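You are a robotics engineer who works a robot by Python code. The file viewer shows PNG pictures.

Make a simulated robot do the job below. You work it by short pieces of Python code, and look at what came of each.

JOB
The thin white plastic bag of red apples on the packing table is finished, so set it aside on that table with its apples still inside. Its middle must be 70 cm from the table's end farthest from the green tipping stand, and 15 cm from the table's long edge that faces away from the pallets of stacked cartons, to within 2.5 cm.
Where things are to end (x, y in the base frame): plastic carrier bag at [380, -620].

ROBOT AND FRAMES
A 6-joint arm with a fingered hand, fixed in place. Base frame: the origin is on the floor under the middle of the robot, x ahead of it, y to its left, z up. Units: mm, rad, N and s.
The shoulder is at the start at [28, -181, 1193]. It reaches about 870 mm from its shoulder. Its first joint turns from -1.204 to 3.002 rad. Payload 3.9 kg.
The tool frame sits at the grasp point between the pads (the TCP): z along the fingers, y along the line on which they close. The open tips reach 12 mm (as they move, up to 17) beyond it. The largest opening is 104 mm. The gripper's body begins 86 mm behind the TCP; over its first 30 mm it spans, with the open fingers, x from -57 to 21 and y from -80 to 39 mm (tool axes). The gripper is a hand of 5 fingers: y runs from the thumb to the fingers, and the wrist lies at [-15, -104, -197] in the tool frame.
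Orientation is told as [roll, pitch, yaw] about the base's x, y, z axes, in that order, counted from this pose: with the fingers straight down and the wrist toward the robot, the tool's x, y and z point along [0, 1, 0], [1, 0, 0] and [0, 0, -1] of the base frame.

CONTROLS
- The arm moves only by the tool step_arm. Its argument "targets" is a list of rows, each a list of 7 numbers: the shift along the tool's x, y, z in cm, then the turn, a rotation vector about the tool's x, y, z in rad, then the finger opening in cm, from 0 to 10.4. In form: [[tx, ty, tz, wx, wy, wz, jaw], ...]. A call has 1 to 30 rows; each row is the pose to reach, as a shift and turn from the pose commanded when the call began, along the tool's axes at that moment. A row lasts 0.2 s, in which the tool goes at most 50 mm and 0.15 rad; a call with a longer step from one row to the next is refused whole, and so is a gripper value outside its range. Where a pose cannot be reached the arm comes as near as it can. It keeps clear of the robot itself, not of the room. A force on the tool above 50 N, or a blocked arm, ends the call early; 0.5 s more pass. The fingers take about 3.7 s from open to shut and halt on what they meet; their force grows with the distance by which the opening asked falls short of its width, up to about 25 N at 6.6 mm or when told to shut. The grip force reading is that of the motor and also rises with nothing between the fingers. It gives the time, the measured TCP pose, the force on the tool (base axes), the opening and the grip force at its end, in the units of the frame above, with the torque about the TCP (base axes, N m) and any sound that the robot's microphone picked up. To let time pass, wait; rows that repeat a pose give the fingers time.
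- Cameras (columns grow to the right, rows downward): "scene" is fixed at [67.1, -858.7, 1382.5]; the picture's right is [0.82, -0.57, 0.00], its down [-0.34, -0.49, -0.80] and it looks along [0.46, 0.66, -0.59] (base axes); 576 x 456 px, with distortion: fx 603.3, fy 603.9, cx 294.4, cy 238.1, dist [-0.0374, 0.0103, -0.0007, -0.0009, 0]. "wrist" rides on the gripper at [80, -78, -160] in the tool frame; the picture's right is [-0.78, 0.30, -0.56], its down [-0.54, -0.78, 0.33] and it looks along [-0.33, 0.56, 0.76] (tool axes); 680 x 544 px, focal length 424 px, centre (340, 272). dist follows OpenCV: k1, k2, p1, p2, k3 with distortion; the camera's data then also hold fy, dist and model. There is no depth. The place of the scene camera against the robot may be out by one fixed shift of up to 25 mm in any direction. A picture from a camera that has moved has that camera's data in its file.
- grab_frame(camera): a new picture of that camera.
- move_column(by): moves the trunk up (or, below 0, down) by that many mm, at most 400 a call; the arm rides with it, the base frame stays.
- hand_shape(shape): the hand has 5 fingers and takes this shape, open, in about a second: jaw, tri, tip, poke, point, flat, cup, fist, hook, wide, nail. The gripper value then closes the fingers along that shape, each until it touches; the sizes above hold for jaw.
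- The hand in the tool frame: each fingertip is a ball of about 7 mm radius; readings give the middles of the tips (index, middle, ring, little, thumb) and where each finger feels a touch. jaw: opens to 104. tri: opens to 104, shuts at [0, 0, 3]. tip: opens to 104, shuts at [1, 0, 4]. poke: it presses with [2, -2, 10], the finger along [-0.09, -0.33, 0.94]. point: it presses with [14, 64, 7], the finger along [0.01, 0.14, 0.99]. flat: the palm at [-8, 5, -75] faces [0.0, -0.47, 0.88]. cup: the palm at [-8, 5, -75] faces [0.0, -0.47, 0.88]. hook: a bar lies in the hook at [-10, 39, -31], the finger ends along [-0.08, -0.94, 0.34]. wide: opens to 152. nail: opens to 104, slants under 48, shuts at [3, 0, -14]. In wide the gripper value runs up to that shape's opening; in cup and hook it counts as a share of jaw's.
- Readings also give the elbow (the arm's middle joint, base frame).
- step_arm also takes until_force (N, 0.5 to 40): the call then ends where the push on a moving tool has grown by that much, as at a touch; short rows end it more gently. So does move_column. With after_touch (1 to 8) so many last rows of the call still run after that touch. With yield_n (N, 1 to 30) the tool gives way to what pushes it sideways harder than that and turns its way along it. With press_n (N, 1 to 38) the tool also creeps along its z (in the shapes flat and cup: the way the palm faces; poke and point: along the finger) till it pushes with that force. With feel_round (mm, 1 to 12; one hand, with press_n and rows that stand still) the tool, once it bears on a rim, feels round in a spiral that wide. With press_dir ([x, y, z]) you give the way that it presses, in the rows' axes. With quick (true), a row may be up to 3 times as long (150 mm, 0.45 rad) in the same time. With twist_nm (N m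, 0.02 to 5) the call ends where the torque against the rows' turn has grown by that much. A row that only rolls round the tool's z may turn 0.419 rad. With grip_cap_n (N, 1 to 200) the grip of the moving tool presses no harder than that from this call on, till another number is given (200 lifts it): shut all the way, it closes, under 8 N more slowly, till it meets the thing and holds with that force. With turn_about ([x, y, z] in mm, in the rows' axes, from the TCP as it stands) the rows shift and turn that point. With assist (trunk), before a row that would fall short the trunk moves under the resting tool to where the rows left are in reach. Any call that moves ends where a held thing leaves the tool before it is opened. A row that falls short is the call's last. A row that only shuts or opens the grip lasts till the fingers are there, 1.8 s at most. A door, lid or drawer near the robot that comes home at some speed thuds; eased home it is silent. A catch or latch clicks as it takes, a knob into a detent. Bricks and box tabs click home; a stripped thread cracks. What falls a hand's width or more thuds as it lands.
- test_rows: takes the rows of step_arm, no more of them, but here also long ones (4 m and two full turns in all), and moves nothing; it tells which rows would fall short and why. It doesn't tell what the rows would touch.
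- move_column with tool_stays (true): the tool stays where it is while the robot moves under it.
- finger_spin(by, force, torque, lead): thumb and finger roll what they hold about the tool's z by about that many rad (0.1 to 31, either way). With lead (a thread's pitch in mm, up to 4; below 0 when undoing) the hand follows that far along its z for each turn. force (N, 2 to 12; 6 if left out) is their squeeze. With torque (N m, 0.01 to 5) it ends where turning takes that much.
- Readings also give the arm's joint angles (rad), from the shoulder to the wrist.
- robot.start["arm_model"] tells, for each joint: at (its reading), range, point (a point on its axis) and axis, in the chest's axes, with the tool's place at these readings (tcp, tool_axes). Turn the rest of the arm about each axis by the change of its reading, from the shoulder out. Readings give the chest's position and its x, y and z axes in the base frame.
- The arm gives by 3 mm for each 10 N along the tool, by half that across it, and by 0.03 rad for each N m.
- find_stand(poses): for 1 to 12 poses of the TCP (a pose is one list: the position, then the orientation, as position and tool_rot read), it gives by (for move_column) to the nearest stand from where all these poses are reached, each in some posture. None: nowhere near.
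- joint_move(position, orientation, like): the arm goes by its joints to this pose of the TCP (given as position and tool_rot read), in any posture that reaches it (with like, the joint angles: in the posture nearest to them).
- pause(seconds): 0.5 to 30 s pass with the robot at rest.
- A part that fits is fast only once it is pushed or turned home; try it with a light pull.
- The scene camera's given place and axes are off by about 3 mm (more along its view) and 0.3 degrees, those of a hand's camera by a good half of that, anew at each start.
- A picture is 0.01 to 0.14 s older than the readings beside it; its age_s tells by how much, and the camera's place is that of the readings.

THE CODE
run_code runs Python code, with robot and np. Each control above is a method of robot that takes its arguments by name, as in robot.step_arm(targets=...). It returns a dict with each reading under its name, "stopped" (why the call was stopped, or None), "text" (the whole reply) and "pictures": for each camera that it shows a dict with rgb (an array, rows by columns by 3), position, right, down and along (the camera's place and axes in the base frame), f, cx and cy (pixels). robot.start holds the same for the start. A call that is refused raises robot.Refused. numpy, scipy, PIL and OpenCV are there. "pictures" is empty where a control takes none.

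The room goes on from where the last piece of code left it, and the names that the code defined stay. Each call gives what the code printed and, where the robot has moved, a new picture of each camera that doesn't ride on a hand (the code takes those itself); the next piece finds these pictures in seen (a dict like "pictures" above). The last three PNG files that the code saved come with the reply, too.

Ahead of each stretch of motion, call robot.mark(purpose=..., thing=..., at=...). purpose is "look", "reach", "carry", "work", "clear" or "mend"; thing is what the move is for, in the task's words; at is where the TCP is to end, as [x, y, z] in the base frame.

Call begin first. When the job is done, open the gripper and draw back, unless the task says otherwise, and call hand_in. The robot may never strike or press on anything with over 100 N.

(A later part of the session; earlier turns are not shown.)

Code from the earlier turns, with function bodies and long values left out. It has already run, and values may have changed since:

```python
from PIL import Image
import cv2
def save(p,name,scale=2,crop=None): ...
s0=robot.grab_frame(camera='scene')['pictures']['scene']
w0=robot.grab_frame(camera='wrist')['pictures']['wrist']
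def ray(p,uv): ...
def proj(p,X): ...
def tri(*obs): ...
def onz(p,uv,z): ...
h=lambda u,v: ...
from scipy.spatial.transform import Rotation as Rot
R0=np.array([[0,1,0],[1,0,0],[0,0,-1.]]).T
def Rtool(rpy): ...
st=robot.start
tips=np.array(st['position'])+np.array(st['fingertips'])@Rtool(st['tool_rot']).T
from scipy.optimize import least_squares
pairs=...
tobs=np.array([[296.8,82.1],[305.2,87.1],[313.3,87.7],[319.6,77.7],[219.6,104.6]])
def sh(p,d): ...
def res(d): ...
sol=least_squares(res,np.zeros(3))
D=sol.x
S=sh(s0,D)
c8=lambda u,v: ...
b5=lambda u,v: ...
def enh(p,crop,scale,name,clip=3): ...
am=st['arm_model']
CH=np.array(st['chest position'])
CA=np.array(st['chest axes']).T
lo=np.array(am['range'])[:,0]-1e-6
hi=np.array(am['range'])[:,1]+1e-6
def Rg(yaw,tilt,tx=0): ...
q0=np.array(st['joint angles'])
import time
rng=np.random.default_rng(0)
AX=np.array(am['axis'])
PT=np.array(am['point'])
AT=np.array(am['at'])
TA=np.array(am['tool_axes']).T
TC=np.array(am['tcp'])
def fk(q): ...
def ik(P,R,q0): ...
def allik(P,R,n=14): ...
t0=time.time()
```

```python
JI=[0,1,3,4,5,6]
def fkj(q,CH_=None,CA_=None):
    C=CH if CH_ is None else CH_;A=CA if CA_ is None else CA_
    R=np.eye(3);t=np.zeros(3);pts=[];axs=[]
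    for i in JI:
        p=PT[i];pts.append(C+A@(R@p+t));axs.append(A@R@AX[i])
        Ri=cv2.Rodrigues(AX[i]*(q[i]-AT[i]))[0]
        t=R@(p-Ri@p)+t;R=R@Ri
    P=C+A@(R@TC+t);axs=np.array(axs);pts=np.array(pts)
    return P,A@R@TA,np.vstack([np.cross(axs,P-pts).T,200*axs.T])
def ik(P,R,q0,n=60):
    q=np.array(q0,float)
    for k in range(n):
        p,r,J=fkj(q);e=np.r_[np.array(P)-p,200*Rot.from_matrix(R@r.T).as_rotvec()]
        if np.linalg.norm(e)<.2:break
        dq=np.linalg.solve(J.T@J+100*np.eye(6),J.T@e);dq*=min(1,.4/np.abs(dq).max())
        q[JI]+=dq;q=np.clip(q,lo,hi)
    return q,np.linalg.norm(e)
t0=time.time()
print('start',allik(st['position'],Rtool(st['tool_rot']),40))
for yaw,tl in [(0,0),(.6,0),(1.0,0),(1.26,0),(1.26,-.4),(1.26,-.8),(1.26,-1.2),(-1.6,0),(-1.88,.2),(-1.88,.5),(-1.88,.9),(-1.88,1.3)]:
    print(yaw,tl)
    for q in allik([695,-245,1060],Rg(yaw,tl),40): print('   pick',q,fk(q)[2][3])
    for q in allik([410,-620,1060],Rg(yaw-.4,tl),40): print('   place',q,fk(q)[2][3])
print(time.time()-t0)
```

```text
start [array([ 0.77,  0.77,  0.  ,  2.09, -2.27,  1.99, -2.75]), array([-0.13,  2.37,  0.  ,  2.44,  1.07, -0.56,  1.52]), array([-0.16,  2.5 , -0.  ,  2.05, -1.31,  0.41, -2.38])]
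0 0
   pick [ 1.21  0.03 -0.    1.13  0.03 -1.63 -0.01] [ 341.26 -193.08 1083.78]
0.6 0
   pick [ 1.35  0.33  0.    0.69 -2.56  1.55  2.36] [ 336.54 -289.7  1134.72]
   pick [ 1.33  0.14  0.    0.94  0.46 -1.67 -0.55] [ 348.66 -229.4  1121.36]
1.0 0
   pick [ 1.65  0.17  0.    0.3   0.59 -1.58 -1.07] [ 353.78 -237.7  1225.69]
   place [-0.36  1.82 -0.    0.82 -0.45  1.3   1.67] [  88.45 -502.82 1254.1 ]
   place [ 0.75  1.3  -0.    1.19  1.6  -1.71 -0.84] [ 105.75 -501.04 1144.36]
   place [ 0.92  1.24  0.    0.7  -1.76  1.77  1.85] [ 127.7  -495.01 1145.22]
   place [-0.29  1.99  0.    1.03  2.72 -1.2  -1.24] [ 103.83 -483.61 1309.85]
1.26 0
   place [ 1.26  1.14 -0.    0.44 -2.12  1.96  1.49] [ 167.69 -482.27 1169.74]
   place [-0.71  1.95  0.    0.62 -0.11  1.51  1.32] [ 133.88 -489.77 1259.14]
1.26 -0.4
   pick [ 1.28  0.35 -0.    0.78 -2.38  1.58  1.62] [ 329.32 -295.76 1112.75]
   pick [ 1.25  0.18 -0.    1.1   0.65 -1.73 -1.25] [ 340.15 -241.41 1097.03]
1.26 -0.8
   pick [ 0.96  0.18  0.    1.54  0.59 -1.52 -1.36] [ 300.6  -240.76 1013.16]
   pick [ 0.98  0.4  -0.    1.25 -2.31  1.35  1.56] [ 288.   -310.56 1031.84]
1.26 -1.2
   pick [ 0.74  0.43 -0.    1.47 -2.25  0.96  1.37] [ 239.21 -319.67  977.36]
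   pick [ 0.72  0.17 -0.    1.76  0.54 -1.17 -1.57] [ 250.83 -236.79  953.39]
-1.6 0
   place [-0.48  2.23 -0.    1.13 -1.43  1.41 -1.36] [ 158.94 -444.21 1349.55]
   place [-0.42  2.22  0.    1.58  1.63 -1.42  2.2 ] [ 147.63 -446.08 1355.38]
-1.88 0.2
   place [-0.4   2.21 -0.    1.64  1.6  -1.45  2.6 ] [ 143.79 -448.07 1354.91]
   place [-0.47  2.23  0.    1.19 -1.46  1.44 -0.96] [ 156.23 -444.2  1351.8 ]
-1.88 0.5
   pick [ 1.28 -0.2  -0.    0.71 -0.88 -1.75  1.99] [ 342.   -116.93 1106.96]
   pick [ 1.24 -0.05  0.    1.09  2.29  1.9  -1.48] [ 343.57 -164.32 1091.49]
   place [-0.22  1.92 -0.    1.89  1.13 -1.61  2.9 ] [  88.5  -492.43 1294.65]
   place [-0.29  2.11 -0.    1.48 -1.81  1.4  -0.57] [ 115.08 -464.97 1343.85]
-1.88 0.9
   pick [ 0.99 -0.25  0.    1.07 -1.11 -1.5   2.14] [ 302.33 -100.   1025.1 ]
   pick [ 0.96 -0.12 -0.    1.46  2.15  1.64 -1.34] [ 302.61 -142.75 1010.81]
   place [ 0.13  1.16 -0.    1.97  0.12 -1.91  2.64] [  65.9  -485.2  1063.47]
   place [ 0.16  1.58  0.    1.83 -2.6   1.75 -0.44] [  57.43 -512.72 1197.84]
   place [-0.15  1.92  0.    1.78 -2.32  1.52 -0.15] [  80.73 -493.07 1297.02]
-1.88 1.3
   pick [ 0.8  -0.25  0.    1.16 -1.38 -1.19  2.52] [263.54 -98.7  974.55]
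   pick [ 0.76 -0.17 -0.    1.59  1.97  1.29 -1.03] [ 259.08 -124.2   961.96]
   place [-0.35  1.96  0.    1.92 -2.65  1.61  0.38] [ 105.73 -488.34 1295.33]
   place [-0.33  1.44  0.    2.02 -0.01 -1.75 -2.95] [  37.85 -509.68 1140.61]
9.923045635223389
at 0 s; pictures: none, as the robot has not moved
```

```python
from scipy.spatial.transform import Slerp
def rpy(R): return Rot.from_matrix(R@R0.T).as_euler('xyz')
def rows_from(P0,Rr,poses):
    return [list(map(float,np.r_[Rr.T@(np.array(P)-P0)/10,Rot.from_matrix(Rr.T@R).as_rotvec(),j])) for P,R,j in poses]
def bez(pts,t):
    pts=[np.array(p,float) for p in pts]
    while len(pts)>1: pts=[a*(1-t)+b*t for a,b in zip(pts,pts[1:])]
    return pts[0]
def path(pts,Ra,Rb,ja,jb,n,ease=True):
    sl=Slerp([0,1],Rot.from_matrix([Ra,Rb]));out=[]
    for k in range(1,n+1):
        t=k/n
        if ease: t=.5*t+.5*(3*t*t-2*t**3)
        out.append((bez(pts,t),sl(min(t,1)).as_matrix(),ja+(jb-ja)*t))
    return out
def sim(poses,q):
    for P,R,j in poses:
        q,e=ik(P,R,q,200);print(np.round(P),q,round(e,1),fk(q)[2][3].round())
    return q
Pc=np.array(st['position']);Rc=Rtool(st['tool_rot'])
Rp=Rg(1.22,-.4)
pa=path([Pc,[520,-245,1150],[655,-232,1150]],Rc,Rp,10.4,9,16)
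q=sim(pa,q0)
print(robot.test_rows(targets=rows_from(Pc,Rc,pa))['text'])
pb=path([pa[-1][0],[695,-245,1060]],Rp,Rp,9,9,3)+path([[695,-245,1060],[695,-245,1130]],Rp,Rp,9,9,2)+path([[695,-245,1130],[500,-250,1130],[400,-630,1130]],Rp,Rg(.75,-.4),9,9,8)+path([[400,-630,1130],[400,-630,1060]],Rg(.75,-.4),Rg(.75,-.4),9,9,1)
sim(pb,q)
print(robot.test_rows(targets=rows_from(Pc,Rc,pa+pb))['text'])
```

```text
[ 448. -252. 1075.] [-0.13  2.39  0.    2.42  1.09 -0.52  1.47] 0.0 [ 104. -407. 1426.]
[ 456. -251. 1082.] [-0.13  2.42  0.    2.39  1.12 -0.46  1.4 ] 0.0 [ 105. -399. 1432.]
[ 465. -251. 1090.] [-0.13  2.46  0.    2.36  1.15 -0.4   1.32] 0.0 [ 108. -390. 1440.]
[ 476. -249. 1098.] [-0.14  2.51  0.    2.31  1.21 -0.32  1.21] 0.1 [ 112. -378. 1448.]
[ 489. -248. 1107.] [-0.15  2.56  0.    2.27  1.31 -0.23  1.07] 0.2 [ 118. -363. 1457.]
[ 503. -247. 1115.] [-0.18  2.57  0.    2.22  1.52 -0.13  0.83] 18.7 [ 124. -362. 1456.]
[ 518. -245. 1123.] [-0.2   2.57  0.    2.18  1.67 -0.04  0.63] 33.6 [ 130. -362. 1453.]
[ 534. -244. 1130.] [-0.23  2.57  0.    2.14  1.34 -0.04  0.82] 44.6 [ 137. -362. 1450.]
[ 551. -242. 1136.] [-0.26  2.57  0.    2.09  1.32  0.02  0.76] 53.0 [ 146. -362. 1446.]
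[ 569. -240. 1140.] [-0.31  2.57  0.    2.04  1.45  0.11  0.58] 33.1 [ 157. -362. 1441.]
[ 586. -239. 1144.] [-0.42  2.57  0.    1.67  0.29  0.45  1.56] 20.0 [ 184. -362. 1425.]
[ 603. -237. 1147.] [-0.47  2.57  0.    1.6   0.38  0.51  1.42] 33.1 [ 195. -362. 1417.]
[ 618. -236. 1148.] [-0.52  2.57  0.    1.52  0.44  0.58  1.31] 46.5 [ 206. -362. 1409.]
[ 633. -234. 1149.] [-0.56  2.57  0.    1.45  0.48  0.64  1.23] 59.3 [ 216. -362. 1400.]
[ 645. -233. 1150.] [-0.61  2.57  0.    1.38  0.51  0.7   1.18] 71.0 [ 225. -362. 1391.]
[ 655. -232. 1150.] [-0.64  2.57  0.    1.32  0.52  0.74  1.14] 80.8 [ 232. -362. 1384.]
would fall short: row 6, 7, 8, 9, 10, 11, 12, 13, 14, 15, 16 (row 6: joint 2 at its end (1 is at the shoulder); short by 15.0 mm and 0.087 rad; another posture of the arm reaches the last pose; with assist the robot looks for a place from which the rows are in reach)
fingertips at the last pose, as now bent (base frame): [[669.0, -173.0, 1146.0], [685.0, -178.0, 1152.0], [698.0, -183.0, 1162.0], [703.0, -187.0, 1185.0], [634.0, -285.0, 1149.0]]
[ 667. -236. 1123.] [-0.71  2.57  0.    1.3   0.58  0.72  1.08] 85.8 [ 244. -362. 1370.]
[ 683. -241. 1087.] [-0.81  2.57  0.    1.25  0.66  0.7   1.  ] 95.8 [ 260. -362. 1348.]
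[ 695. -245. 1060.] [-0.88  2.57  0.    1.21  0.71  0.7   0.95] 105.2 [ 271. -362. 1330.]
[ 695. -245. 1095.] [-0.84  2.57  0.    1.16  0.63  0.76  1.04] 105.3 [ 265. -362. 1341.]
[ 695. -245. 1130.] [-0.81  2.57  0.    1.11  0.57  0.82  1.13] 108.3 [ 260. -362. 1349.]
[ 663. -248. 1130.] [-0.69  2.57  0.    1.3   0.53  0.71  1.13] 73.9 [ 240. -362. 1375.]
[ 620. -263. 1130.] [-0.55  2.57  0.    1.5   0.4   0.59  1.19] 25.5 [ 213. -362. 1403.]
[ 572. -293. 1130.] [-0.4   2.46  0.    1.63  0.07  0.52  1.41] 0.0 [ 170. -391. 1409.]
[ 524. -344. 1130.] [-0.23  2.22  0.    1.66 -0.41  0.59  1.74] 0.0 [ 115. -446. 1375.]
[ 480. -412. 1130.] [ 0.02  1.91  0.    1.6  -0.86  0.84  1.97] 0.0 [  63. -493. 1303.]
[ 445. -491. 1130.] [ 0.55  1.45  0.    1.43 -1.42  1.39  2.06] 9.2 [  73. -510. 1172.]
[ 417. -569. 1130.] [ 0.57  1.46  0.    1.24 -1.41  1.42  1.92] 38.1 [  71. -511. 1177.]
[ 400. -630. 1130.] [ 0.76  1.41  0.    0.98 -1.53  1.59  1.74] 21.9 [  85. -508. 1171.]
[ 400. -630. 1060.] [ 0.43  1.42  0.    1.04 -1.36  1.34  1.73] 49.7 [  73. -509. 1159.]
would fall short: row 6, 7, 8, 9, 10, 11, 12, 13, 14, 15, 16, 17, 18, 19, 20, 21, 22, 23, 27, 28, 29, 30 (row 6: joint 2 at its end (1 is at the shoulder); short by 15.0 mm and 0.087 rad; the last pose is in reach with the trunk moved by -150.0 mm; with assist the robot looks for a place from which the rows are in reach)
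fingertips at the last pose, as now bent (base frame): [[439.0, -585.0, 1056.0], [450.0, -596.0, 1062.0], [460.0, -607.0, 1073.0], [463.0, -613.0, 1096.0], [357.0, -669.0, 1060.0]]
at 0 s; pictures: scene
```

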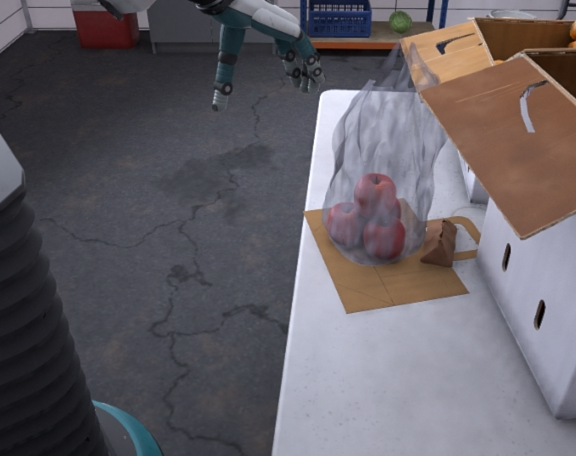

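```python
qA=np.array([1.25,.18,0,1.1,.65,-1.73,-1.25])
for Ppre,Rp_ in [([640,-228,1140],Rg(1.22,-.5)),([600,-215,1150],Rg(1.22,-.5))]:
    q1,e=ik(Ppre,Rp_,qA,200);print(Ppre,q1,e)
    for t in np.linspace(0,1,11):
        p,r,pts=fk(q0+(q1-q0)*t);print('  ',p.round(),r[:,2],pts[3].round(),pts[6].round())
Rp=Rg(1.22,-.5)
for yw in (.75,.5):
    print('yaw',yw)
    pb=path([[640,-228,1140],[695,-245,1060]],Rp,Rp,9,9,2)+path([[695,-245,1060],[695,-245,1130]],Rp,Rp,9,9,1)+path([[695,-245,1130],[500,-250,1130],[400,-630,1130]],Rp,Rg(yw,-.5),9,9,10)+path([[400,-630,1130],[400,-630,1060]],Rg(yw,-.5),Rg(yw,-.5),9,9,2)
    sim(pb,qA)
```

```text
[640, -228, 1140] [ 1.19  0.17  0.    1.53  0.65 -1.94 -1.05] 0.008262116125456876
   [ 440. -249. 1071.] [-0. -0. -1.] [ 103. -408. 1425.] [ 369. -264. 1225.]
   [ 477. -308. 1126.] [ 0.19 -0.09 -0.98] [  68. -456. 1377.] [ 378. -312. 1264.]
   [ 496. -372. 1168.] [ 0.32 -0.18 -0.93] [  49. -490. 1316.] [ 380. -362. 1291.]
   [ 504. -431. 1189.] [ 0.38 -0.26 -0.89] [  47. -509. 1248.] [ 379. -409. 1302.]
   [ 509. -477. 1188.] [ 0.39 -0.31 -0.87] [  64. -512. 1181.] [ 382. -448. 1297.]
   [ 518. -502. 1169.] [ 0.37 -0.33 -0.87] [  98. -499. 1122.] [ 395. -471. 1282.]
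   [ 537. -499. 1143.] [ 0.34 -0.32 -0.89] [ 145. -470. 1076.] [ 419. -476. 1263.]
   [ 565. -467. 1120.] [ 0.32 -0.29 -0.9 ] [ 199. -427. 1048.] [ 454. -459. 1248.]
   [ 597. -408. 1109.] [ 0.33 -0.26 -0.91] [ 253. -372. 1040.] [ 494. -418. 1243.]
   [ 625. -326. 1115.] [ 0.37 -0.22 -0.9 ] [ 301. -307. 1051.] [ 532. -356. 1254.]
   [ 640. -228. 1140.] [ 0.45 -0.16 -0.88] [ 335. -236. 1080.] [ 559. -274. 1282.]
[600, -215, 1150] [ 1.14  0.16  0.    1.73  0.69 -2.01 -0.94] 12.663882132200998
   [ 440. -249. 1071.] [-0. -0. -1.] [ 103. -408. 1425.] [ 369. -264. 1225.]
   [ 471. -302. 1119.] [ 0.17 -0.08 -0.98] [  69. -456. 1377.] [ 375. -307. 1259.]
   [ 488. -357. 1154.] [ 0.29 -0.16 -0.94] [  50. -490. 1316.] [ 375. -351. 1281.]
   [ 495. -407. 1172.] [ 0.35 -0.23 -0.91] [  48. -509. 1248.] [ 374. -391. 1290.]
   [ 501. -444. 1173.] [ 0.37 -0.28 -0.89] [  64. -512. 1180.] [ 378. -422. 1287.]
   [ 511. -462. 1160.] [ 0.36 -0.29 -0.89] [  96. -498. 1119.] [ 389. -440. 1276.]
   [ 527. -456. 1141.] [ 0.35 -0.29 -0.89] [ 141. -469. 1071.] [ 409. -441. 1263.]
   [ 550. -426. 1126.] [ 0.34 -0.27 -0.9 ] [ 194. -426. 1041.] [ 438. -424. 1253.]
   [ 576. -372. 1120.] [ 0.36 -0.24 -0.9 ] [ 247. -371. 1030.] [ 470. -387. 1253.]
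   [ 597. -299. 1130.] [ 0.41 -0.2  -0.89] [ 294. -306. 1038.] [ 500. -332. 1266.]
   [ 607. -212. 1156.] [ 0.48 -0.15 -0.86] [ 329. -235. 1064.] [ 520. -261. 1294.]
yaw 0.75
[ 668. -236. 1100.] [ 1.16  0.17  0.    1.41  0.62 -1.82 -1.14] 0.0 [ 331. -238. 1071.]
[ 695. -245. 1060.] [ 1.16  0.17  0.    1.26  0.61 -1.69 -1.23] 0.1 [ 331. -239. 1069.]
[ 695. -245. 1130.] [ 1.32  0.17  0.    1.19  0.6  -1.77 -1.2 ] 0.1 [ 347. -236. 1118.]
[ 670. -247. 1130.] [ 1.24  0.18  0.    1.36  0.61 -1.84 -1.12] 0.0 [ 339. -241. 1095.]
[ 638. -255. 1130.] [ 1.16  0.22  0.    1.55  0.65 -1.91 -1.02] 0.0 [ 328. -253. 1070.]
[ 601. -273. 1130.] [ 1.08  0.3   0.    1.74  0.72 -1.97 -0.91] 0.0 [ 311. -279. 1050.]
[ 562. -302. 1130.] [ 0.99  0.45  0.    1.9   0.86 -1.97 -0.77] 0.1 [ 283. -326. 1037.]
[ 524. -344. 1130.] [ 0.88  0.72  0.    2.02  1.09 -1.86 -0.63] 0.0 [ 229. -400. 1044.]
[ 489. -397. 1130.] [ 0.68  1.16  0.    2.06  1.37 -1.52 -0.55] 0.1 [ 129. -485. 1102.]
[ 458. -459. 1130.] [ 0.35  1.72  0.    2.01  1.72 -1.   -0.58] 29.8 [  43. -509. 1250.]
[ 433. -523. 1130.] [ 0.33  1.78  0.    1.9   1.79 -1.   -0.65] 63.4 [  39. -506. 1268.]
[ 413. -583. 1130.] [ 0.3   1.82  0.    1.76  1.86 -1.   -0.75] 83.9 [  38. -503. 1278.]
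[ 400. -630. 1130.] [ 0.29  1.83  0.    1.6   1.93 -1.02 -0.89] 87.5 [  39. -502. 1281.]
[ 400. -630. 1095.] [ 0.18  1.82  0.    1.66  1.88 -0.9  -0.83] 108.6 [  49. -502. 1278.]
[ 400. -630. 1060.] [ 0.11  1.77  0.    1.7   1.82 -0.85 -0.8 ] 122.9 [  55. -506. 1262.]
yaw 0.5
[ 668. -236. 1100.] [ 1.16  0.17  0.    1.41  0.62 -1.82 -1.14] 0.0 [ 331. -238. 1071.]
[ 695. -245. 1060.] [ 1.16  0.17  0.    1.26  0.61 -1.69 -1.23] 0.1 [ 331. -239. 1069.]
[ 695. -245. 1130.] [ 1.32  0.17  0.    1.19  0.6  -1.77 -1.2 ] 0.1 [ 347. -236. 1118.]
[ 670. -247. 1130.] [ 1.24  0.18  0.    1.37  0.6  -1.83 -1.11] 0.0 [ 339. -240. 1094.]
[ 638. -255. 1130.] [ 1.15  0.21  0.    1.56  0.61 -1.91 -1.  ] 0.0 [ 328. -249. 1069.]
[ 601. -273. 1130.] [ 1.07  0.27  0.    1.75  0.65 -1.97 -0.88] 0.0 [ 313. -270. 1047.]
[ 562. -302. 1130.] [ 0.99  0.4   0.    1.92  0.75 -1.99 -0.73] 0.1 [ 288. -312. 1033.]
[ 524. -344. 1130.] [ 0.88  0.65  0.    2.05  0.93 -1.92 -0.56] 0.0 [ 241. -382. 1035.]
[ 489. -397. 1130.] [ 0.7   1.07  0.    2.11  1.19 -1.62 -0.4 ] 0.0 [ 146. -472. 1082.]
[ 458. -459. 1130.] [ 0.24  1.85  0.    2.07  1.58 -0.89 -0.28] 27.9 [  42. -500. 1288.]
[ 433. -523. 1130.] [ 0.24  1.87  0.    1.96  1.63 -0.92 -0.33] 60.8 [  41. -498. 1293.]
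[ 413. -583. 1130.] [ 0.23  1.87  0.    1.84  1.67 -0.94 -0.4 ] 84.3 [  42. -498. 1294.]
[ 400. -630. 1130.] [ 0.22  1.87  0.    1.72  1.71 -0.94 -0.48] 95.2 [  43. -498. 1294.]
[ 400. -630. 1095.] [ 0.1   1.87  0.    1.76  1.67 -0.84 -0.43] 113.4 [  55. -498. 1291.]
[ 400. -630. 1060.] [-0.04  1.87  0.    1.78  1.62 -0.71 -0.39] 127.7 [  68. -498. 1287.]
at 0 s; pictures: none, as the robot has not moved
```

```python
def evalp(yaw,tl,tx,dy,qs,lift=50,P0=[695,-245,1058],P1=[400,-632,1058]):
    Ra=Rg(yaw,tl,tx);Rb=Rg(yaw+dy,tl,tx);P0=np.array(P0,float);P1=np.array(P1,float);L=np.array([0,0,lift])
    ps=[(P0,Ra,0),(P0+L,Ra,0)]+path([P0+L,[520,-250,P0[2]+lift],P1+L],Ra,Rb,0,0,10,False)+[(P1,Rb,0)]
    q=qs;m=9;sv=1e9;qq=[]
    for P,R,_ in ps:
        q,e=ik(P,R,q,80)
        if e>1: return None
        qq.append(q);m=min(m,np.minimum(q-lo,hi-q)[JI].min());sv=min(sv,np.linalg.svd(fkj(q)[2])[1][-1])
    return round(m,2),round(sv),qq[0],qq[-1]
t0=time.time()
for yaw,qs,tls in [(1.2,qA,[-.1,-.2,-.3,-.4]),(1.05,qA,[0,-.1,-.2,-.3,-.4]),(-1.88,np.array([.99,-.25,0,1.07,-1.11,-1.5,2.14]),[.5,.7,.9,1.1,1.3,1.5])]:
    for tl in tls:
        for tx in (-.2,0,.2):
            for dy in (-.2,-.45,-.7):
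                r=evalp(yaw,tl,tx,dy,qs)
                if r: print(yaw,tl,tx,dy,*r)
print(time.time()-t0)
```

```text
1.05 -0.1 -0.2 -0.2 0.05 22 [ 1.34  0.25  0.    0.86  0.85 -1.67 -1.02] [ 0.83  1.3   0.    0.96  1.77 -1.78 -1.26]
-1.88 1.1 -0.2 -0.45 0.06 53 [ 0.98 -0.27  0.    0.88 -1.39 -1.47  2.49] [ 0.3   0.81  0.    1.76 -0.5  -1.89  2.49]
-1.88 1.1 -0.2 -0.7 0.02 72 [ 0.98 -0.27  0.    0.88 -1.39 -1.47  2.49] [ 0.53  0.65  0.    1.51 -0.76 -1.96  2.45]
-1.88 1.1 0 -0.7 0.02 58 [ 0.88 -0.26  0.    1.14 -1.24 -1.34  2.3 ] [ 0.37  0.78  0.    1.72 -0.49 -1.94  2.53]
-1.88 1.3 -0.2 -0.45 0.1 55 [ 0.91 -0.26  0.    0.9  -1.52 -1.38  2.7 ] [ 0.21  0.8   0.    1.75 -0.62 -1.79  2.7 ]
-1.88 1.3 -0.2 -0.7 0.11 72 [ 0.91 -0.26  0.    0.9  -1.52 -1.38  2.7 ] [ 0.45  0.63  0.    1.5  -0.86 -1.87  2.65]
-1.88 1.3 0 -0.7 0.09 62 [ 0.79 -0.25  0.    1.16 -1.38 -1.19  2.52] [ 0.28  0.76  0.    1.71 -0.63 -1.83  2.71]
-1.88 1.5 -0.2 -0.45 0.04 62 [ 0.87 -0.24  0.    0.87 -1.66 -1.32  2.96] [ 0.16  0.77  0.    1.69 -0.76 -1.7   2.91]
-1.88 1.5 -0.2 -0.7 0.04 68 [ 0.87 -0.24  0.    0.87 -1.66 -1.32  2.96] [ 0.4   0.62  0.    1.46 -0.98 -1.79  2.86]
-1.88 1.5 0 -0.7 0.11 70 [ 0.73 -0.23  0.    1.12 -1.56 -1.09  2.81] [ 0.22  0.73  0.    1.65 -0.8  -1.72  2.89]
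2.978109121322632
at 0 s; pictures: none, as the robot has not moved
```

```python
for tl,dy in [(-.3,-.45),(-.4,-.45),(-.4,-.2),(-.5,-.45)]:
    ps=[[*P,*rpy(R)] for P,R in [([690,-243,1055],Rg(1.2,tl)),([690,-243,1105],Rg(1.2,tl)),([400,-632,1105],Rg(1.2+dy,tl)),([400,-632,1055],Rg(1.2+dy,tl)),([470,-430,1105],Rg(1.2+dy*.7,tl))]]
    print(tl,dy,robot.find_stand(poses=[list(map(float,p)) for p in ps])['text'])
CH0=CH.copy()
for dz in (-100,-140,-180):
  for dx in (0,30,60):
    CH=CH0+[dx,0,dz]
    for tl in (-.2,-.35,-.5):
        for dy in (-.2,-.45):
            r=evalp(1.2,tl,0,dy,qA)
            if r: print(dz,dx,tl,dy,*r)
CH=CH0.copy()
print(proj(w0,[[380,-620,737],[300,-620,737],[380,-720,737]]))
```

```text
-0.3 -0.45 by: None
-0.4 -0.45 by: -200.0
-0.4 -0.2 by: -100.0
-0.5 -0.45 by: -200.0
[[403.64 582.94]
 [388.71 665.3 ]
 [458.16 604.77]]
at 0 s; pictures: scene
```

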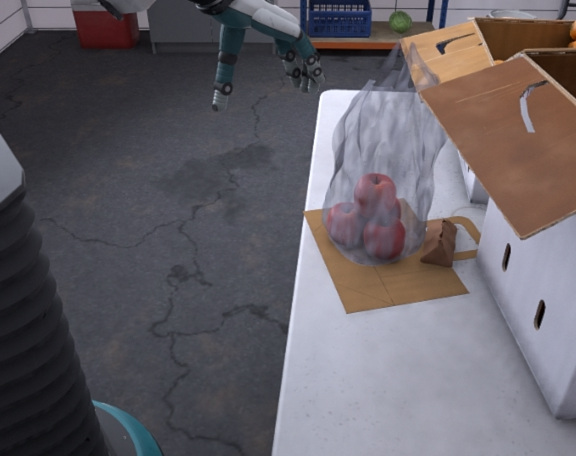

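```python
def full(yaw,tl,tx,dy,lift=50,P0=[690,-243,1055],P1=[400,-632,1055],mid=[540,-260]):
    Ra=Rg(yaw,tl,tx);Rb=Rg(yaw+dy,tl,tx);P0=np.array(P0,float);P1=np.array(P1,float);L=np.array([0,0,lift])
    return [(P0,Ra,0),(P0+L,Ra,0)]+path([P0+L,[*mid,P0[2]+lift],P1+L],Ra,Rb,0,0,8,False)+[(P1,Rb,0)]
for dz,dy in [(-100,-.2),(-200,-.45),(-150,0)]:
    CH=CH0+[0,0,dz];print(dz,dy);sim(full(1.2,-.45,0,dy),qA)
CH=CH0.copy()
qB=np.array([.85,-.25,0,1.07,-1.4,-1.3,2.6])
for dz in (0,-80,80):
    CH=CH0+[0,0,dz];print('B',dz);sim(full(-1.88,1.3,-.1,-.7),qB)
CH=CH0.copy()
```

```text
-100 -0.2
[ 690. -243. 1055.] [ 1.4   0.16  0.    1.12  0.59 -1.82 -1.16] 0.0 [ 352. -234. 1044.]
[ 690. -243. 1105.] [ 1.54  0.15  0.    1.    0.57 -1.84 -1.16] 0.1 [ 356. -231. 1090.]
[ 653. -253. 1105.] [ 1.43  0.19  0.    1.27  0.63 -1.97 -1.05] 0.2 [ 352. -244. 1054.]
[ 616. -274. 1105.] [ 1.35  0.27  0.    1.48  0.73 -2.01 -0.95] 15.1 [ 342. -269. 1031.]
[ 579. -306. 1105.] [ 1.28  0.4   0.    1.63  0.89 -2.01 -0.85] 29.2 [ 324. -310. 1016.]
[ 542. -349. 1105.] [ 1.22  0.59  0.    1.73  1.09 -2.01 -0.77] 23.0 [ 291. -366. 1009.]
[ 506. -403. 1105.] [ 1.15  0.84  0.    1.76  1.31 -1.99 -0.74] 0.2 [ 237. -428. 1016.]
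[ 471. -468. 1105.] [ 1.06  1.1   0.    1.71  1.51 -1.86 -0.82] 0.0 [ 170. -477. 1037.]
[ 435. -545. 1105.] [ 1.    1.3   0.    1.54  1.64 -1.79 -1.  ] 0.0 [ 116. -501. 1066.]
[ 400. -632. 1105.] [ 1.22  1.26  0.    1.22  1.46 -1.98 -1.27] 0.2 [ 133. -497. 1080.]
[ 400. -632. 1055.] [ 0.55  1.65  0.    1.28  2.02 -1.48 -1.37] 1.7 [  43. -512. 1129.]
-200 -0.45
[ 690. -243. 1055.] [ 1.71  0.14  0.    0.8   0.54 -1.82 -1.18] 0.0 [ 353. -227. 1047.]
[ 690. -243. 1105.] [ 2.03  0.12  0.    0.28  0.48 -1.65 -1.29] 0.7 [ 320. -222. 1147.]
[ 653. -253. 1105.] [ 2.07  0.33  0.    0.08 -2.64  1.54 -3.  ] 329.4 [ 300. -288. 1152.]
[ 616. -274. 1105.] [ 1.86  0.37  0.    0.58 -2.6   1.81 -3.  ] 301.1 [ 323. -301. 1090.]
[ 579. -306. 1105.] [ 1.74  0.45  0.    0.86 -2.52  1.96 -3.  ] 280.7 [ 320. -327. 1055.]
[ 542. -349. 1105.] [ 1.7   0.57  0.    0.97 -2.44  2.01 -3.  ] 274.1 [ 304. -360. 1042.]
[ 506. -403. 1105.] [ 1.71  0.7   0.    0.97 -2.37  2.01 -3.  ] 281.2 [ 279. -394. 1041.]
[ 471. -468. 1105.] [ 1.77  0.82  0.    0.87 -2.39  2.01 -3.  ] 303.3 [ 248. -424. 1052.]
[ 435. -545. 1105.] [ 1.94  0.91  0.    0.63 -2.6   2.01 -3.  ] 344.8 [ 213. -443. 1082.]
[ 400. -632. 1105.] [ 2.14  0.96  0.    0.44 -2.64  2.01 -3.  ] 396.1 [ 180. -452. 1112.]
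[ 400. -632. 1055.] [ 2.27  1.04  0.    0.13 -2.86  1.78 -3.  ] 403.8 [ 147. -466. 1117.]
-150 0
[ 690. -243. 1055.] [ 1.54  0.15  0.    1.    0.57 -1.84 -1.16] 0.0 [ 356. -231. 1041.]
[ 690. -243. 1105.] [ 1.71  0.14  0.    0.8   0.54 -1.82 -1.18] 0.0 [ 353. -227. 1097.]
[ 653. -253. 1105.] [ 1.58  0.18  0.    1.12  0.62 -1.99 -1.08] 0.0 [ 355. -241. 1056.]
[ 616. -274. 1105.] [ 1.51  0.26  0.    1.33  0.74 -2.01 -0.99] 27.4 [ 349. -265. 1031.]
[ 579. -306. 1105.] [ 1.45  0.38  0.    1.48  0.91 -2.01 -0.91] 48.9 [ 336. -304. 1017.]
[ 542. -349. 1105.] [ 1.41  0.55  0.    1.57  1.11 -2.01 -0.85] 54.4 [ 310. -353. 1010.]
[ 506. -403. 1105.] [ 1.38  0.74  0.    1.58  1.3  -2.01 -0.86] 47.4 [ 272. -405. 1010.]
[ 471. -468. 1105.] [ 1.38  0.92  0.    1.5   1.42 -2.01 -0.96] 42.7 [ 229. -445. 1021.]
[ 435. -545. 1105.] [ 1.48  1.02  0.    1.28  1.38 -2.01 -1.18] 63.3 [ 204. -463. 1045.]
[ 400. -632. 1105.] [ 1.99  0.93  0.    0.61  0.67 -2.01 -1.78] 79.8 [ 204. -447. 1139.]
[ 400. -632. 1055.] [ 1.5   1.11  0.    0.98  1.24 -2.01 -1.54] 58.6 [ 177. -479. 1053.]
B 0
[ 690. -243. 1055.] [ 0.83 -0.27  0.    1.06 -1.47 -1.28  2.61] 0.0 [269. -95. 982.]
[ 690. -243. 1105.] [ 0.9  -0.28  0.    1.11 -1.44 -1.32  2.5 ] 0.0 [ 283.  -91. 1001.]
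[ 653. -253. 1105.] [ 0.83 -0.3   0.    1.22 -1.5  -1.39  2.46] 0.0 [269. -85. 986.]
[ 616. -274. 1105.] [ 0.78 -0.29  0.    1.34 -1.53 -1.45  2.43] 0.0 [257. -87. 972.]
[ 579. -306. 1105.] [ 0.73 -0.25  0.    1.45 -1.53 -1.5   2.38] 0.0 [ 248. -101.  958.]
[ 542. -349. 1105.] [ 0.68 -0.16  0.    1.56 -1.48 -1.57  2.34] 0.0 [ 241. -129.  944.]
[ 506. -403. 1105.] [ 0.64 -0.02  0.    1.64 -1.39 -1.64  2.31] 0.1 [ 233. -176.  932.]
[ 471. -468. 1105.] [ 0.6   0.19  0.    1.7  -1.25 -1.74  2.31] 0.2 [ 219. -243.  929.]
[ 435. -545. 1105.] [ 0.54  0.44  0.    1.71 -1.03 -1.83  2.38] 0.0 [ 191. -323.  941.]
[ 400. -632. 1105.] [ 0.45  0.72  0.    1.65 -0.75 -1.89  2.55] 0.0 [ 149. -400.  975.]
[ 400. -632. 1055.] [ 0.36  0.69  0.    1.61 -0.76 -1.85  2.67] 0.1 [ 132. -391.  957.]
B -80
[ 690. -243. 1055.] [ 0.95 -0.28  0.    1.12 -1.43 -1.34  2.44] 0.1 [292. -90. 934.]
[ 690. -243. 1105.] [ 1.04 -0.29  0.    1.12 -1.4  -1.38  2.35] 0.0 [308. -89. 960.]
[ 653. -253. 1105.] [ 0.99 -0.3   0.    1.24 -1.46 -1.45  2.31] 0.0 [297. -83. 946.]
[ 616. -274. 1105.] [ 0.94 -0.3   0.    1.35 -1.51 -1.5   2.27] 0.0 [289. -86. 932.]
[ 579. -306. 1105.] [ 0.89 -0.25  0.    1.46 -1.52 -1.55  2.21] 0.0 [ 283. -100.  918.]
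[ 542. -349. 1105.] [ 0.86 -0.16  0.    1.57 -1.49 -1.61  2.16] 0.0 [ 281. -129.  904.]
[ 506. -403. 1105.] [ 0.83 -0.01  0.    1.65 -1.41 -1.68  2.12] 0.1 [ 277. -177.  894.]
[ 471. -468. 1105.] [ 0.79  0.19  0.    1.71 -1.27 -1.76  2.11] 0.2 [ 265. -245.  890.]
[ 435. -545. 1105.] [ 0.74  0.45  0.    1.71 -1.06 -1.85  2.18] 0.0 [ 236. -326.  899.]
[ 400. -632. 1105.] [ 0.65  0.74  0.    1.65 -0.79 -1.9   2.34] 0.0 [ 188. -405.  926.]
[ 400. -632. 1055.] [ 0.52  0.74  0.    1.66 -0.76 -1.9   2.47] 0.1 [ 162. -404.  906.]
B 80
[ 690. -243. 1055.] [ 0.75 -0.24  0.    0.93 -1.53 -1.23  2.83] 0.0 [ 254. -104. 1043.]
[ 690. -243. 1105.] [ 0.79 -0.26  0.    1.02 -1.49 -1.26  2.69] 0.0 [ 262.  -98. 1054.]
[ 653. -253. 1105.] [ 0.72 -0.28  0.    1.14 -1.53 -1.34  2.65] 0.0 [ 245.  -92. 1039.]
[ 616. -274. 1105.] [ 0.65 -0.27  0.    1.26 -1.54 -1.4   2.62] 0.0 [ 230.  -94. 1025.]
[ 579. -306. 1105.] [ 0.6  -0.23  0.    1.38 -1.53 -1.46  2.58] 0.0 [ 216. -106. 1010.]
[ 542. -349. 1105.] [ 0.54 -0.15  0.    1.48 -1.48 -1.53  2.55] 0.0 [ 205. -133.  997.]
[ 506. -403. 1105.] [ 0.5  -0.02  0.    1.57 -1.38 -1.6   2.52] 0.1 [ 194. -176.  986.]
[ 471. -468. 1105.] [ 0.45  0.17  0.    1.63 -1.24 -1.69  2.53] 0.1 [ 178. -237.  982.]
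[ 435. -545. 1105.] [ 0.4   0.4   0.    1.63 -1.03 -1.77  2.6 ] 0.0 [ 154. -311.  995.]
[ 400. -632. 1105.] [ 0.32  0.66  0.    1.57 -0.77 -1.81  2.74] 0.0 [ 123. -384. 1027.]
[ 400. -632. 1055.] [ 0.28  0.6   0.    1.49 -0.8  -1.75  2.85] 0.0 [ 114. -369. 1013.]
at 0 s; pictures: none, as the robot has not moved
```

```python
RG=Rg(-1.98,1.3)
Ppre=np.array([585,-197,1110.])
q1,e=ik(Ppre,RG,qB,200);print(q1,e,rpy(RG))
box=np.array([[x,y,z] for x in(-58,24) for y in(-68,74) for z in(-129,11)])
for t in np.linspace(0,1,11):
    p,r,pts=fk(q0+(q1-q0)*t);c=p+box@r.T;print('  ',p.round(),r[:,2],'elbow',pts[3].round(),'wrist',pts[6].round(),'maxx',c[c[:,0].argmax()].round(),'minz',c[:,2].min().round())
ps=full(-1.98,1.3,0,-.5)
sim(ps,q1)
print(robot.find_stand(poses=[list(map(float,[*P,*rpy(R)])) for P,R,_ in ps]+[list(map(float,[*Ppre,*rpy(RG)]))])['text'])
```

```text
[ 0.62 -0.4   0.    1.56 -1.65 -1.28  2.31] 55.52207202136579 [ 1.3   0.   -1.98]
   [ 440. -249. 1071.] [-0. -0. -1.] elbow [ 103. -408. 1425.] wrist [ 369. -264. 1225.] maxx [ 515. -307. 1200.] minz 1060.0
   [ 492. -279. 1124.] [ 0.28  0.09 -0.96] elbow [  77. -466. 1359.] wrist [ 380. -303. 1250.] maxx [ 568. -260. 1136.] minz 1089.0
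   [ 527. -325. 1171.] [ 0.53  0.14 -0.83] elbow [  61. -502. 1277.] wrist [ 384. -346. 1260.] maxx [ 598. -317. 1205.] minz 1114.0
   [ 546. -381. 1202.] [ 0.74  0.13 -0.66] elbow [  58. -513. 1188.] wrist [ 384. -385. 1252.] maxx [ 607. -388. 1252.] minz 1129.0
   [ 553. -434. 1210.] [ 0.87  0.06 -0.48] elbow [  68. -498. 1100.] wrist [ 385. -413. 1227.] maxx [ 600. -458. 1268.] minz 1126.0
   [ 555. -472. 1194.] [ 0.94 -0.05 -0.34] elbow [  90. -459. 1021.] wrist [ 393. -421. 1190.] maxx [ 586. -512. 1254.] minz 1106.0
   [ 557. -486. 1161.] [ 0.95 -0.18 -0.25] elbow [ 121. -399.  959.] wrist [ 407. -405. 1149.] maxx [ 576. -418. 1142.] minz 1075.0
   [ 563. -467. 1124.] [ 0.93 -0.3  -0.21] elbow [ 154. -321.  920.] wrist [ 429. -363. 1114.] maxx [ 593. -402. 1116.] minz 1043.0
   [ 572. -417. 1097.] [ 0.9  -0.39 -0.2 ] elbow [ 185. -233.  905.] wrist [ 453. -296. 1095.] maxx [ 611. -355. 1099.] minz 1022.0
   [ 580. -340. 1092.] [ 0.87 -0.44 -0.22] elbow [ 207. -141.  916.] wrist [ 472. -209. 1098.] maxx [ 624. -282. 1101.] minz 1022.0
   [ 581. -245. 1117.] [ 0.85 -0.47 -0.22] elbow [214. -52. 951.] wrist [ 479. -109. 1129.] maxx [ 627. -190. 1131.] minz 1052.0
[ 690. -243. 1055.] [ 0.83 -0.27  0.    1.07 -1.45 -1.29  2.62] 0.0 [270. -94. 984.]
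[ 690. -243. 1105.] [ 0.9  -0.28  0.    1.11 -1.42 -1.33  2.51] 0.0 [ 284.  -91. 1002.]
[ 653. -253. 1105.] [ 0.83 -0.3   0.    1.25 -1.47 -1.38  2.45] 0.0 [267. -84. 985.]
[ 616. -274. 1105.] [ 0.76 -0.29  0.    1.39 -1.48 -1.41  2.4 ] 0.0 [252. -86. 968.]
[ 579. -306. 1105.] [ 0.7  -0.25  0.    1.53 -1.47 -1.45  2.34] 0.0 [ 240. -100.  952.]
[ 542. -349. 1105.] [ 0.64 -0.16  0.    1.65 -1.41 -1.5   2.28] 0.1 [ 231. -129.  936.]
[ 506. -403. 1105.] [ 0.59 -0.01  0.    1.76 -1.3  -1.57  2.24] 0.1 [ 220. -179.  922.]
[ 471. -468. 1105.] [ 0.54  0.22  0.    1.84 -1.12 -1.68  2.26] 0.0 [ 200. -253.  919.]
[ 435. -545. 1105.] [ 0.44  0.52  0.    1.87 -0.85 -1.79  2.38] 0.0 [ 159. -347.  937.]
[ 400. -632. 1105.] [ 0.24  0.92  0.    1.85 -0.45 -1.86  2.69] 0.0 [  91. -446. 1002.]
[ 400. -632. 1055.] [ 0.16  0.86  0.    1.8  -0.51 -1.79  2.78] 0.1 [  77. -432.  981.]
by: None
at 0 s; pictures: scene
```

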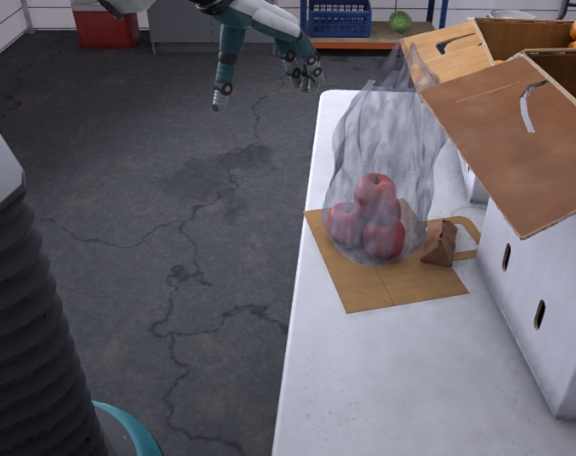

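```python
def fs(P,R): return robot.find_stand(poses=[list(map(float,[*P,*rpy(R)]))])['text']
RG=Rg(-1.9,1.25)
for Ppre in ([630,-243,1160.],[640,-240,1180.]):
    q1,e=ik(Ppre,RG,qB,200);print(q1,e,rpy(RG),fs(Ppre,RG))
    for t in np.linspace(.4,1,7):
        p,r,pts=fk(q0+(q1-q0)*t);c=p+box@r.T;print('  ',p.round(),r[:,2],'elbow',pts[3].round(),'wrist',pts[6].round(),'minz',c[c[:,2].argmin()].round())
for dy in(-.5,-.7):
    ps=full(-1.9,1.25,0,dy)
    sim(ps,q1)
    print([fs(P,R) for P,R,_ in ps])
```

```text
[ 0.84 -0.35  0.    1.5  -1.35 -1.36  2.11] 0.014083724924172897 [ 1.25  0.   -1.9 ] by: 0.0
   [ 555. -452. 1235.] [ 0.87  0.05 -0.49] elbow [  75. -500. 1110.] wrist [ 388. -427. 1254.] minz [ 520. -455. 1152.]
   [ 561. -492. 1221.] [ 0.93 -0.05 -0.36] elbow [ 107. -463. 1036.] wrist [ 399. -439. 1222.] minz [ 540. -477. 1135.]
   [ 571. -505. 1190.] [ 0.95 -0.15 -0.28] elbow [ 148. -406.  979.] wrist [ 421. -426. 1187.] minz [ 563. -474. 1106.]
   [ 588. -484. 1156.] [ 0.94 -0.24 -0.26] elbow [ 192. -331.  946.] wrist [ 450. -386. 1159.] minz [ 590. -439. 1078.]
   [ 609. -429. 1133.] [ 0.92 -0.29 -0.27] elbow [ 231. -246.  939.] wrist [ 481. -319. 1147.] minz [ 618. -374. 1062.]
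   [ 627. -346. 1132.] [ 0.9  -0.31 -0.3 ] elbow [ 258. -155.  956.] wrist [ 505. -230. 1158.] minz [ 639. -284. 1068.]
   [ 630. -243. 1160.] [ 0.9  -0.31 -0.32] elbow [266. -67. 993.] wrist [ 511. -127. 1194.] minz [ 645. -176. 1101.]
[ 0.91 -0.35  0.    1.44 -1.34 -1.38  2.1 ] 0.021973279371035395 [ 1.25  0.   -1.9 ] by: 0.0
   [ 554. -464. 1246.] [ 0.88  0.03 -0.48] elbow [  77. -500. 1112.] wrist [ 388. -435. 1263.] minz [ 521. -466. 1162.]
   [ 561. -506. 1231.] [ 0.93 -0.07 -0.35] elbow [ 112. -464. 1039.] wrist [ 401. -448. 1231.] minz [ 541. -489. 1145.]
   [ 573. -518. 1200.] [ 0.94 -0.17 -0.28] elbow [ 156. -407.  985.] wrist [ 425. -435. 1196.] minz [ 566. -485. 1116.]
   [ 593. -495. 1166.] [ 0.93 -0.25 -0.26] elbow [ 203. -332.  955.] wrist [ 457. -393. 1170.] minz [ 596. -449. 1089.]
   [ 617. -436. 1145.] [ 0.91 -0.3  -0.28] elbow [ 245. -247.  950.] wrist [ 491. -324. 1160.] minz [ 626. -380. 1075.]
   [ 637. -348. 1147.] [ 0.9  -0.32 -0.3 ] elbow [ 272. -157.  970.] wrist [ 516. -231. 1175.] minz [ 649. -285. 1084.]
   [ 640. -240. 1180.] [ 0.9  -0.31 -0.32] elbow [ 280.  -69. 1009.] wrist [ 521. -124. 1214.] minz [ 655. -173. 1121.]
[ 690. -243. 1055.] [ 0.8  -0.27  0.    1.16 -1.37 -1.24  2.48] 0.0 [265. -95. 977.]
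[ 690. -243. 1105.] [ 0.88 -0.28  0.    1.19 -1.34 -1.29  2.37] 0.0 [280. -91. 997.]
[ 653. -253. 1105.] [ 0.81 -0.3   0.    1.33 -1.38 -1.34  2.32] 0.0 [264. -84. 981.]
[ 616. -274. 1105.] [ 0.74 -0.29  0.    1.47 -1.4  -1.38  2.27] 0.0 [249. -86. 965.]
[ 579. -306. 1105.] [ 0.68 -0.25  0.    1.6  -1.39 -1.43  2.22] 0.0 [238. -99. 949.]
[ 542. -349. 1105.] [ 0.63 -0.16  0.    1.72 -1.33 -1.48  2.16] 0.1 [ 229. -130.  934.]
[ 506. -403. 1105.] [ 0.59  0.    0.    1.83 -1.21 -1.57  2.14] 0.1 [ 218. -183.  921.]
[ 471. -468. 1105.] [ 0.52  0.25  0.    1.9  -1.02 -1.69  2.17] 0.0 [ 196. -262.  918.]
[ 435. -545. 1105.] [ 0.41  0.58  0.    1.94 -0.73 -1.81  2.34] 0.0 [ 148. -363.  942.]
[ 400. -632. 1105.] [ 0.1   1.11  0.    1.95 -0.21 -1.88  2.82] 0.1 [  62. -478. 1047.]
[ 400. -632. 1055.] [ 0.05  1.    0.    1.89 -0.33 -1.8   2.84] 0.2 [  54. -459. 1013.]
['by: -100.0', 'by: -100.0', 'by: 0.0', 'by: 0.0', 'by: 0.0', 'by: 0.0', 'by: 0.0', 'by: 0.0', 'by: 0.0', 'by: 0.0', 'by: 0.0']
[ 690. -243. 1055.] [ 0.8  -0.27  0.    1.16 -1.37 -1.24  2.48] 0.0 [265. -95. 977.]
[ 690. -243. 1105.] [ 0.88 -0.28  0.    1.19 -1.34 -1.29  2.37] 0.0 [280. -91. 997.]
[ 653. -253. 1105.] [ 0.82 -0.3   0.    1.31 -1.4  -1.36  2.35] 0.0 [266. -84. 984.]
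[ 616. -274. 1105.] [ 0.77 -0.29  0.    1.42 -1.43 -1.42  2.32] 0.0 [254. -86. 970.]
[ 579. -306. 1105.] [ 0.72 -0.25  0.    1.53 -1.44 -1.48  2.28] 0.0 [245. -99. 956.]
[ 542. -349. 1105.] [ 0.68 -0.16  0.    1.63 -1.4  -1.55  2.24] 0.0 [ 239. -128.  943.]
[ 506. -403. 1105.] [ 0.64 -0.01  0.    1.72 -1.31 -1.64  2.22] 0.1 [ 232. -177.  931.]
[ 471. -468. 1105.] [ 0.59  0.2   0.    1.77 -1.15 -1.75  2.24] 0.2 [ 217. -248.  928.]
[ 435. -545. 1105.] [ 0.52  0.47  0.    1.78 -0.92 -1.85  2.34] 0.0 [ 185. -333.  942.]
[ 400. -632. 1105.] [ 0.41  0.79  0.    1.73 -0.61 -1.91  2.55] 0.0 [ 134. -416.  983.]
[ 400. -632. 1055.] [ 0.31  0.75  0.    1.7  -0.62 -1.86  2.66] 0.1 [ 116. -407.  965.]
['by: -100.0', 'by: -100.0', 'by: 0.0', 'by: 0.0', 'by: 0.0', 'by: 0.0', 'by: 0.0', 'by: 0.0', 'by: 0.0', 'by: 0.0', 'by: 0.0']
at 0 s; pictures: scene
```

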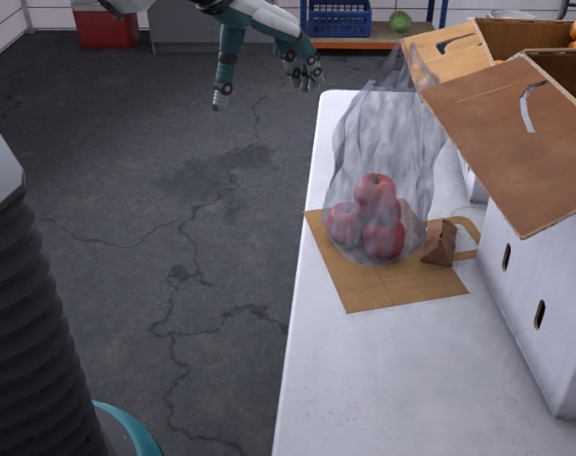

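```python
for yaw in (-1.75,-1.9,-2.05):
    for tl in (1.0,1.25,1.5):
        print(yaw,tl,[fs(P,Rg(yaw,tl)) for P in ([670,-238,1050],[690,-243,1055],[690,-243,1105])])
for P in ([690,-243,1055],[640,-240,1180]):
    print(robot.test_rows(targets=rows_from(Pc,Rc,[(P,RG,10.4)]))['text'])
    print(allik(P,RG,40))
```

```text
-1.75 1.0 ['by: 0.0', 'by: 0.0', 'by: 0.0']
-1.75 1.25 ['by: 0.0', 'by: 0.0', 'by: 0.0']
-1.75 1.5 ['by: 0.0', 'by: 0.0', 'by: 0.0']
-1.9 1.0 ['by: 0.0', 'by: -100.0', 'by: -100.0']
-1.9 1.25 ['by: 0.0', 'by: -100.0', 'by: -100.0']
-1.9 1.5 ['by: 0.0', 'by: -100.0', 'by: -100.0']
-2.05 1.0 ['by: -100.0', 'by: -200.0', 'by: -100.0']
-2.05 1.25 ['by: -100.0', 'by: -200.0', 'by: -200.0']
-2.05 1.5 ['by: -100.0', 'by: -100.0', 'by: -100.0']
would fall short: row 1 (row 1: joint 2, 6 at its end (1 is at the shoulder); short by 151.0 mm and 1.309 rad; another posture of the arm reaches the last pose; with assist the robot looks for a place from which the rows are in reach)
fingertips at the last pose, as now bent (base frame): [[674.0, -297.0, 1061.0], [670.0, -297.0, 1045.0], [661.0, -294.0, 1030.0], [640.0, -285.0, 1021.0], [709.0, -185.0, 1055.0]]
[array([ 0.8 , -0.27, -0.  ,  1.16, -1.37, -1.24,  2.48]), array([ 0.77, -0.19, -0.  ,  1.59,  1.97,  1.34, -1.06])]
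would fall short: row 1 (row 1: joint 2, 6 at its end (1 is at the shoulder); short by 130.0 mm and 1.239 rad; another posture of the arm reaches the last pose; with assist the robot looks for a place from which the rows are in reach)
fingertips at the last pose, as now bent (base frame): [[624.0, -294.0, 1186.0], [620.0, -293.0, 1169.0], [611.0, -291.0, 1155.0], [590.0, -281.0, 1146.0], [659.0, -182.0, 1180.0]]
[array([ 0.91, -0.35, -0.  ,  1.44, -1.34, -1.38,  2.1 ]), array([ 0.88, -0.25,  0.  ,  1.86,  1.95,  1.5 , -1.41])]
at 0 s; pictures: scene
```

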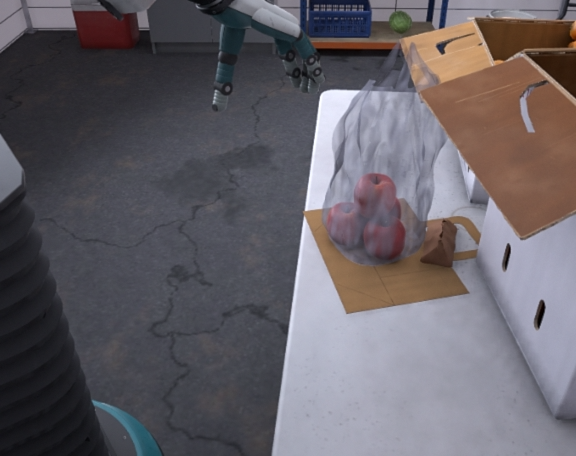

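```python
RG=Rg(-1.85,1.25);Ppre=np.array([630,-243,1165.])
q1,e=ik(Ppre,RG,qB,200);print(q1,e)
def sd(q):
    J=fkj(q)[2];return np.sign(np.linalg.det(J))*np.linalg.svd(J)[1][-1]
print([round(sd(q0+(q1-q0)*t)) for t in np.linspace(0,1,21)])
for q in allik(Ppre,RG,60): print(q,sd(q))
print(sd(qA))
```

```text
[ 0.84 -0.35  0.    1.54 -1.3  -1.33  2.05] 0.03719797345449519
[51, 56, 56, 50, 43, 34, 23, 12, -1, -16, -31, -48, -64, -80, -84, -85, -86, -88, -90, -93, -96]
[ 0.84 -0.35  0.    1.54 -1.3  -1.33  2.05] -95.75583923217123
[ 0.81 -0.22  0.    1.94  2.03  1.48 -1.44] 86.03264142278677
-70.5863012311792
at 0 s; pictures: none, as the robot has not moved
```

```python
fl=np.array([np.array([645,-328,1045])*(1-a)+np.array([486,-624,1045])*a+b*np.array([123,-63,48]) for a in np.linspace(0,1,16) for b in np.linspace(0,1,6)]+[[689,-262,1087],[700,-228,1083],[620,-220,1040],[660,-200,1050],[660,-265,1050]])
def clear(p,r):
    l=(fl-p)@r;d=np.maximum(np.maximum(np.array([-58,-68,-129])-l,l-np.array([24,74,11])),0);return np.linalg.norm(d,axis=1).min()
def jm(q1):
    ps=[fk(q0+(q1-q0)*t) for t in np.linspace(0,1,15)];P=np.array([p[0] for p in ps]);a,b=P[0],P[-1];u=b-a
    s=np.clip((P-a)@u/(u@u),0,1);dev=np.linalg.norm(P-a-s[:,None]*u,axis=1).max()
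    return dev,np.linalg.norm(np.diff(P,axis=0),axis=1).sum(),min(clear(p[0],p[1]) for p in ps)
out=[];t0=time.time()
for x in (500,550,600):
  for y in (-260,-300,-340,-380):
    for z in (1120,1170):
      for yaw in (-1.0,-1.4,-1.8):
        for tl in (.9,1.25):
            q,e=ik([x,y,z],Rg(yaw,tl),qB,40)
            if e<1:
                d,L,c=jm(q);out.append((x,y,z,yaw,tl,round(d),round(L),round(c),round(L+np.linalg.norm(np.array([x,y,z])-[640,-235,1130])),q))
for o in sorted([o for o in out if o[5]<195],key=lambda o:o[8])[:25]:print(*o)
print(time.time()-t0)
```

```text
500 -260 1120 -1.0 1.25 18 100 91 242 [ 0.31  0.33  0.    2.49  0.06 -1.42  1.68]
500 -300 1120 -1.0 1.25 15 99 82 254 [ 0.08  0.89  0.    2.45  0.16 -1.13  2.19]
550 -300 1120 -1.0 1.25 33 163 40 274 [ 0.35  0.53  0.    2.29  0.18 -1.25  1.79]
550 -260 1120 -1.0 1.25 56 183 54 277 [ 0.43  0.23  0.    2.31  0.04 -1.37  1.58]
500 -300 1170 -1.0 1.25 8 128 103 287 [ 0.24  0.97  0.    2.48  0.31 -1.26  2.2 ]
500 -260 1170 -1.0 1.25 32 147 105 295 [ 0.5   0.33  0.    2.5   0.12 -1.61  1.66]
500 -340 1120 -1.0 0.9 10 122 74 297 [ 0.21  1.23  0.    2.4   0.56 -1.31  2.11]
550 -340 1120 -1.0 1.25 26 166 25 305 [ 0.23  0.85  0.    2.24  0.28 -1.04  2.05]
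550 -300 1170 -1.0 1.25 36 189 76 307 [ 0.51  0.54  0.    2.3   0.25 -1.41  1.77]
550 -260 1170 -1.0 1.25 64 216 86 318 [ 0.59  0.23  0.    2.32  0.07 -1.53  1.56]
500 -300 1120 -1.0 0.9 41 165 84 320 [ 0.52  0.52  0.    2.41  0.27 -1.8   1.58]
550 -340 1170 -1.0 1.25 16 182 69 326 [ 0.38  0.88  0.    2.26  0.39 -1.18  2.01]
600 -260 1120 -1.0 1.25 96 278 20 326 [ 0.54  0.17  0.    2.13  0.02 -1.29  1.52]
600 -300 1120 -1.0 1.25 77 261 18 338 [ 0.5   0.38  0.    2.11  0.15 -1.23  1.64]
500 -340 1170 -1.0 0.9 13 160 102 340 [ 0.53  0.98  0.    2.38  0.63 -1.63  1.86]
500 -300 1120 -1.4 1.25 48 198 90 353 [ 0.42 -0.05  0.    2.37 -0.52 -1.44  1.54]
500 -260 1120 -1.4 1.25 68 211 97 354 [ 0.44 -0.34  0.    2.35 -0.69 -1.32  1.37]
500 -340 1120 -1.4 1.25 36 186 78 361 [ 0.35  0.27  0.    2.38 -0.33 -1.48  1.78]
600 -260 1170 -1.0 1.25 102 302 68 364 [ 0.68  0.17  0.    2.13  0.03 -1.43  1.5 ]
600 -300 1170 -1.0 1.25 79 281 60 368 [ 0.64  0.38  0.    2.12  0.19 -1.37  1.62]
600 -340 1120 -1.0 1.25 64 256 10 369 [ 0.45  0.58  0.    2.07  0.28 -1.12  1.75]
500 -260 1120 -1.0 0.9 88 227 90 370 [ 0.63  0.14  0.    2.4  -0.05 -1.92  1.27]
550 -260 1120 -1.4 1.25 94 277 63 371 [ 0.51 -0.26  0.    2.18 -0.68 -1.28  1.49]
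550 -300 1120 -1.4 1.25 72 260 53 372 [ 0.5  -0.04  0.    2.19 -0.52 -1.36  1.6 ]
500 -300 1170 -1.0 0.9 57 214 107 373 [ 0.72  0.48  0.    2.38  0.3  -1.97  1.53]
0.6945891380310059
at 0 s; pictures: none, as the robot has not moved
```

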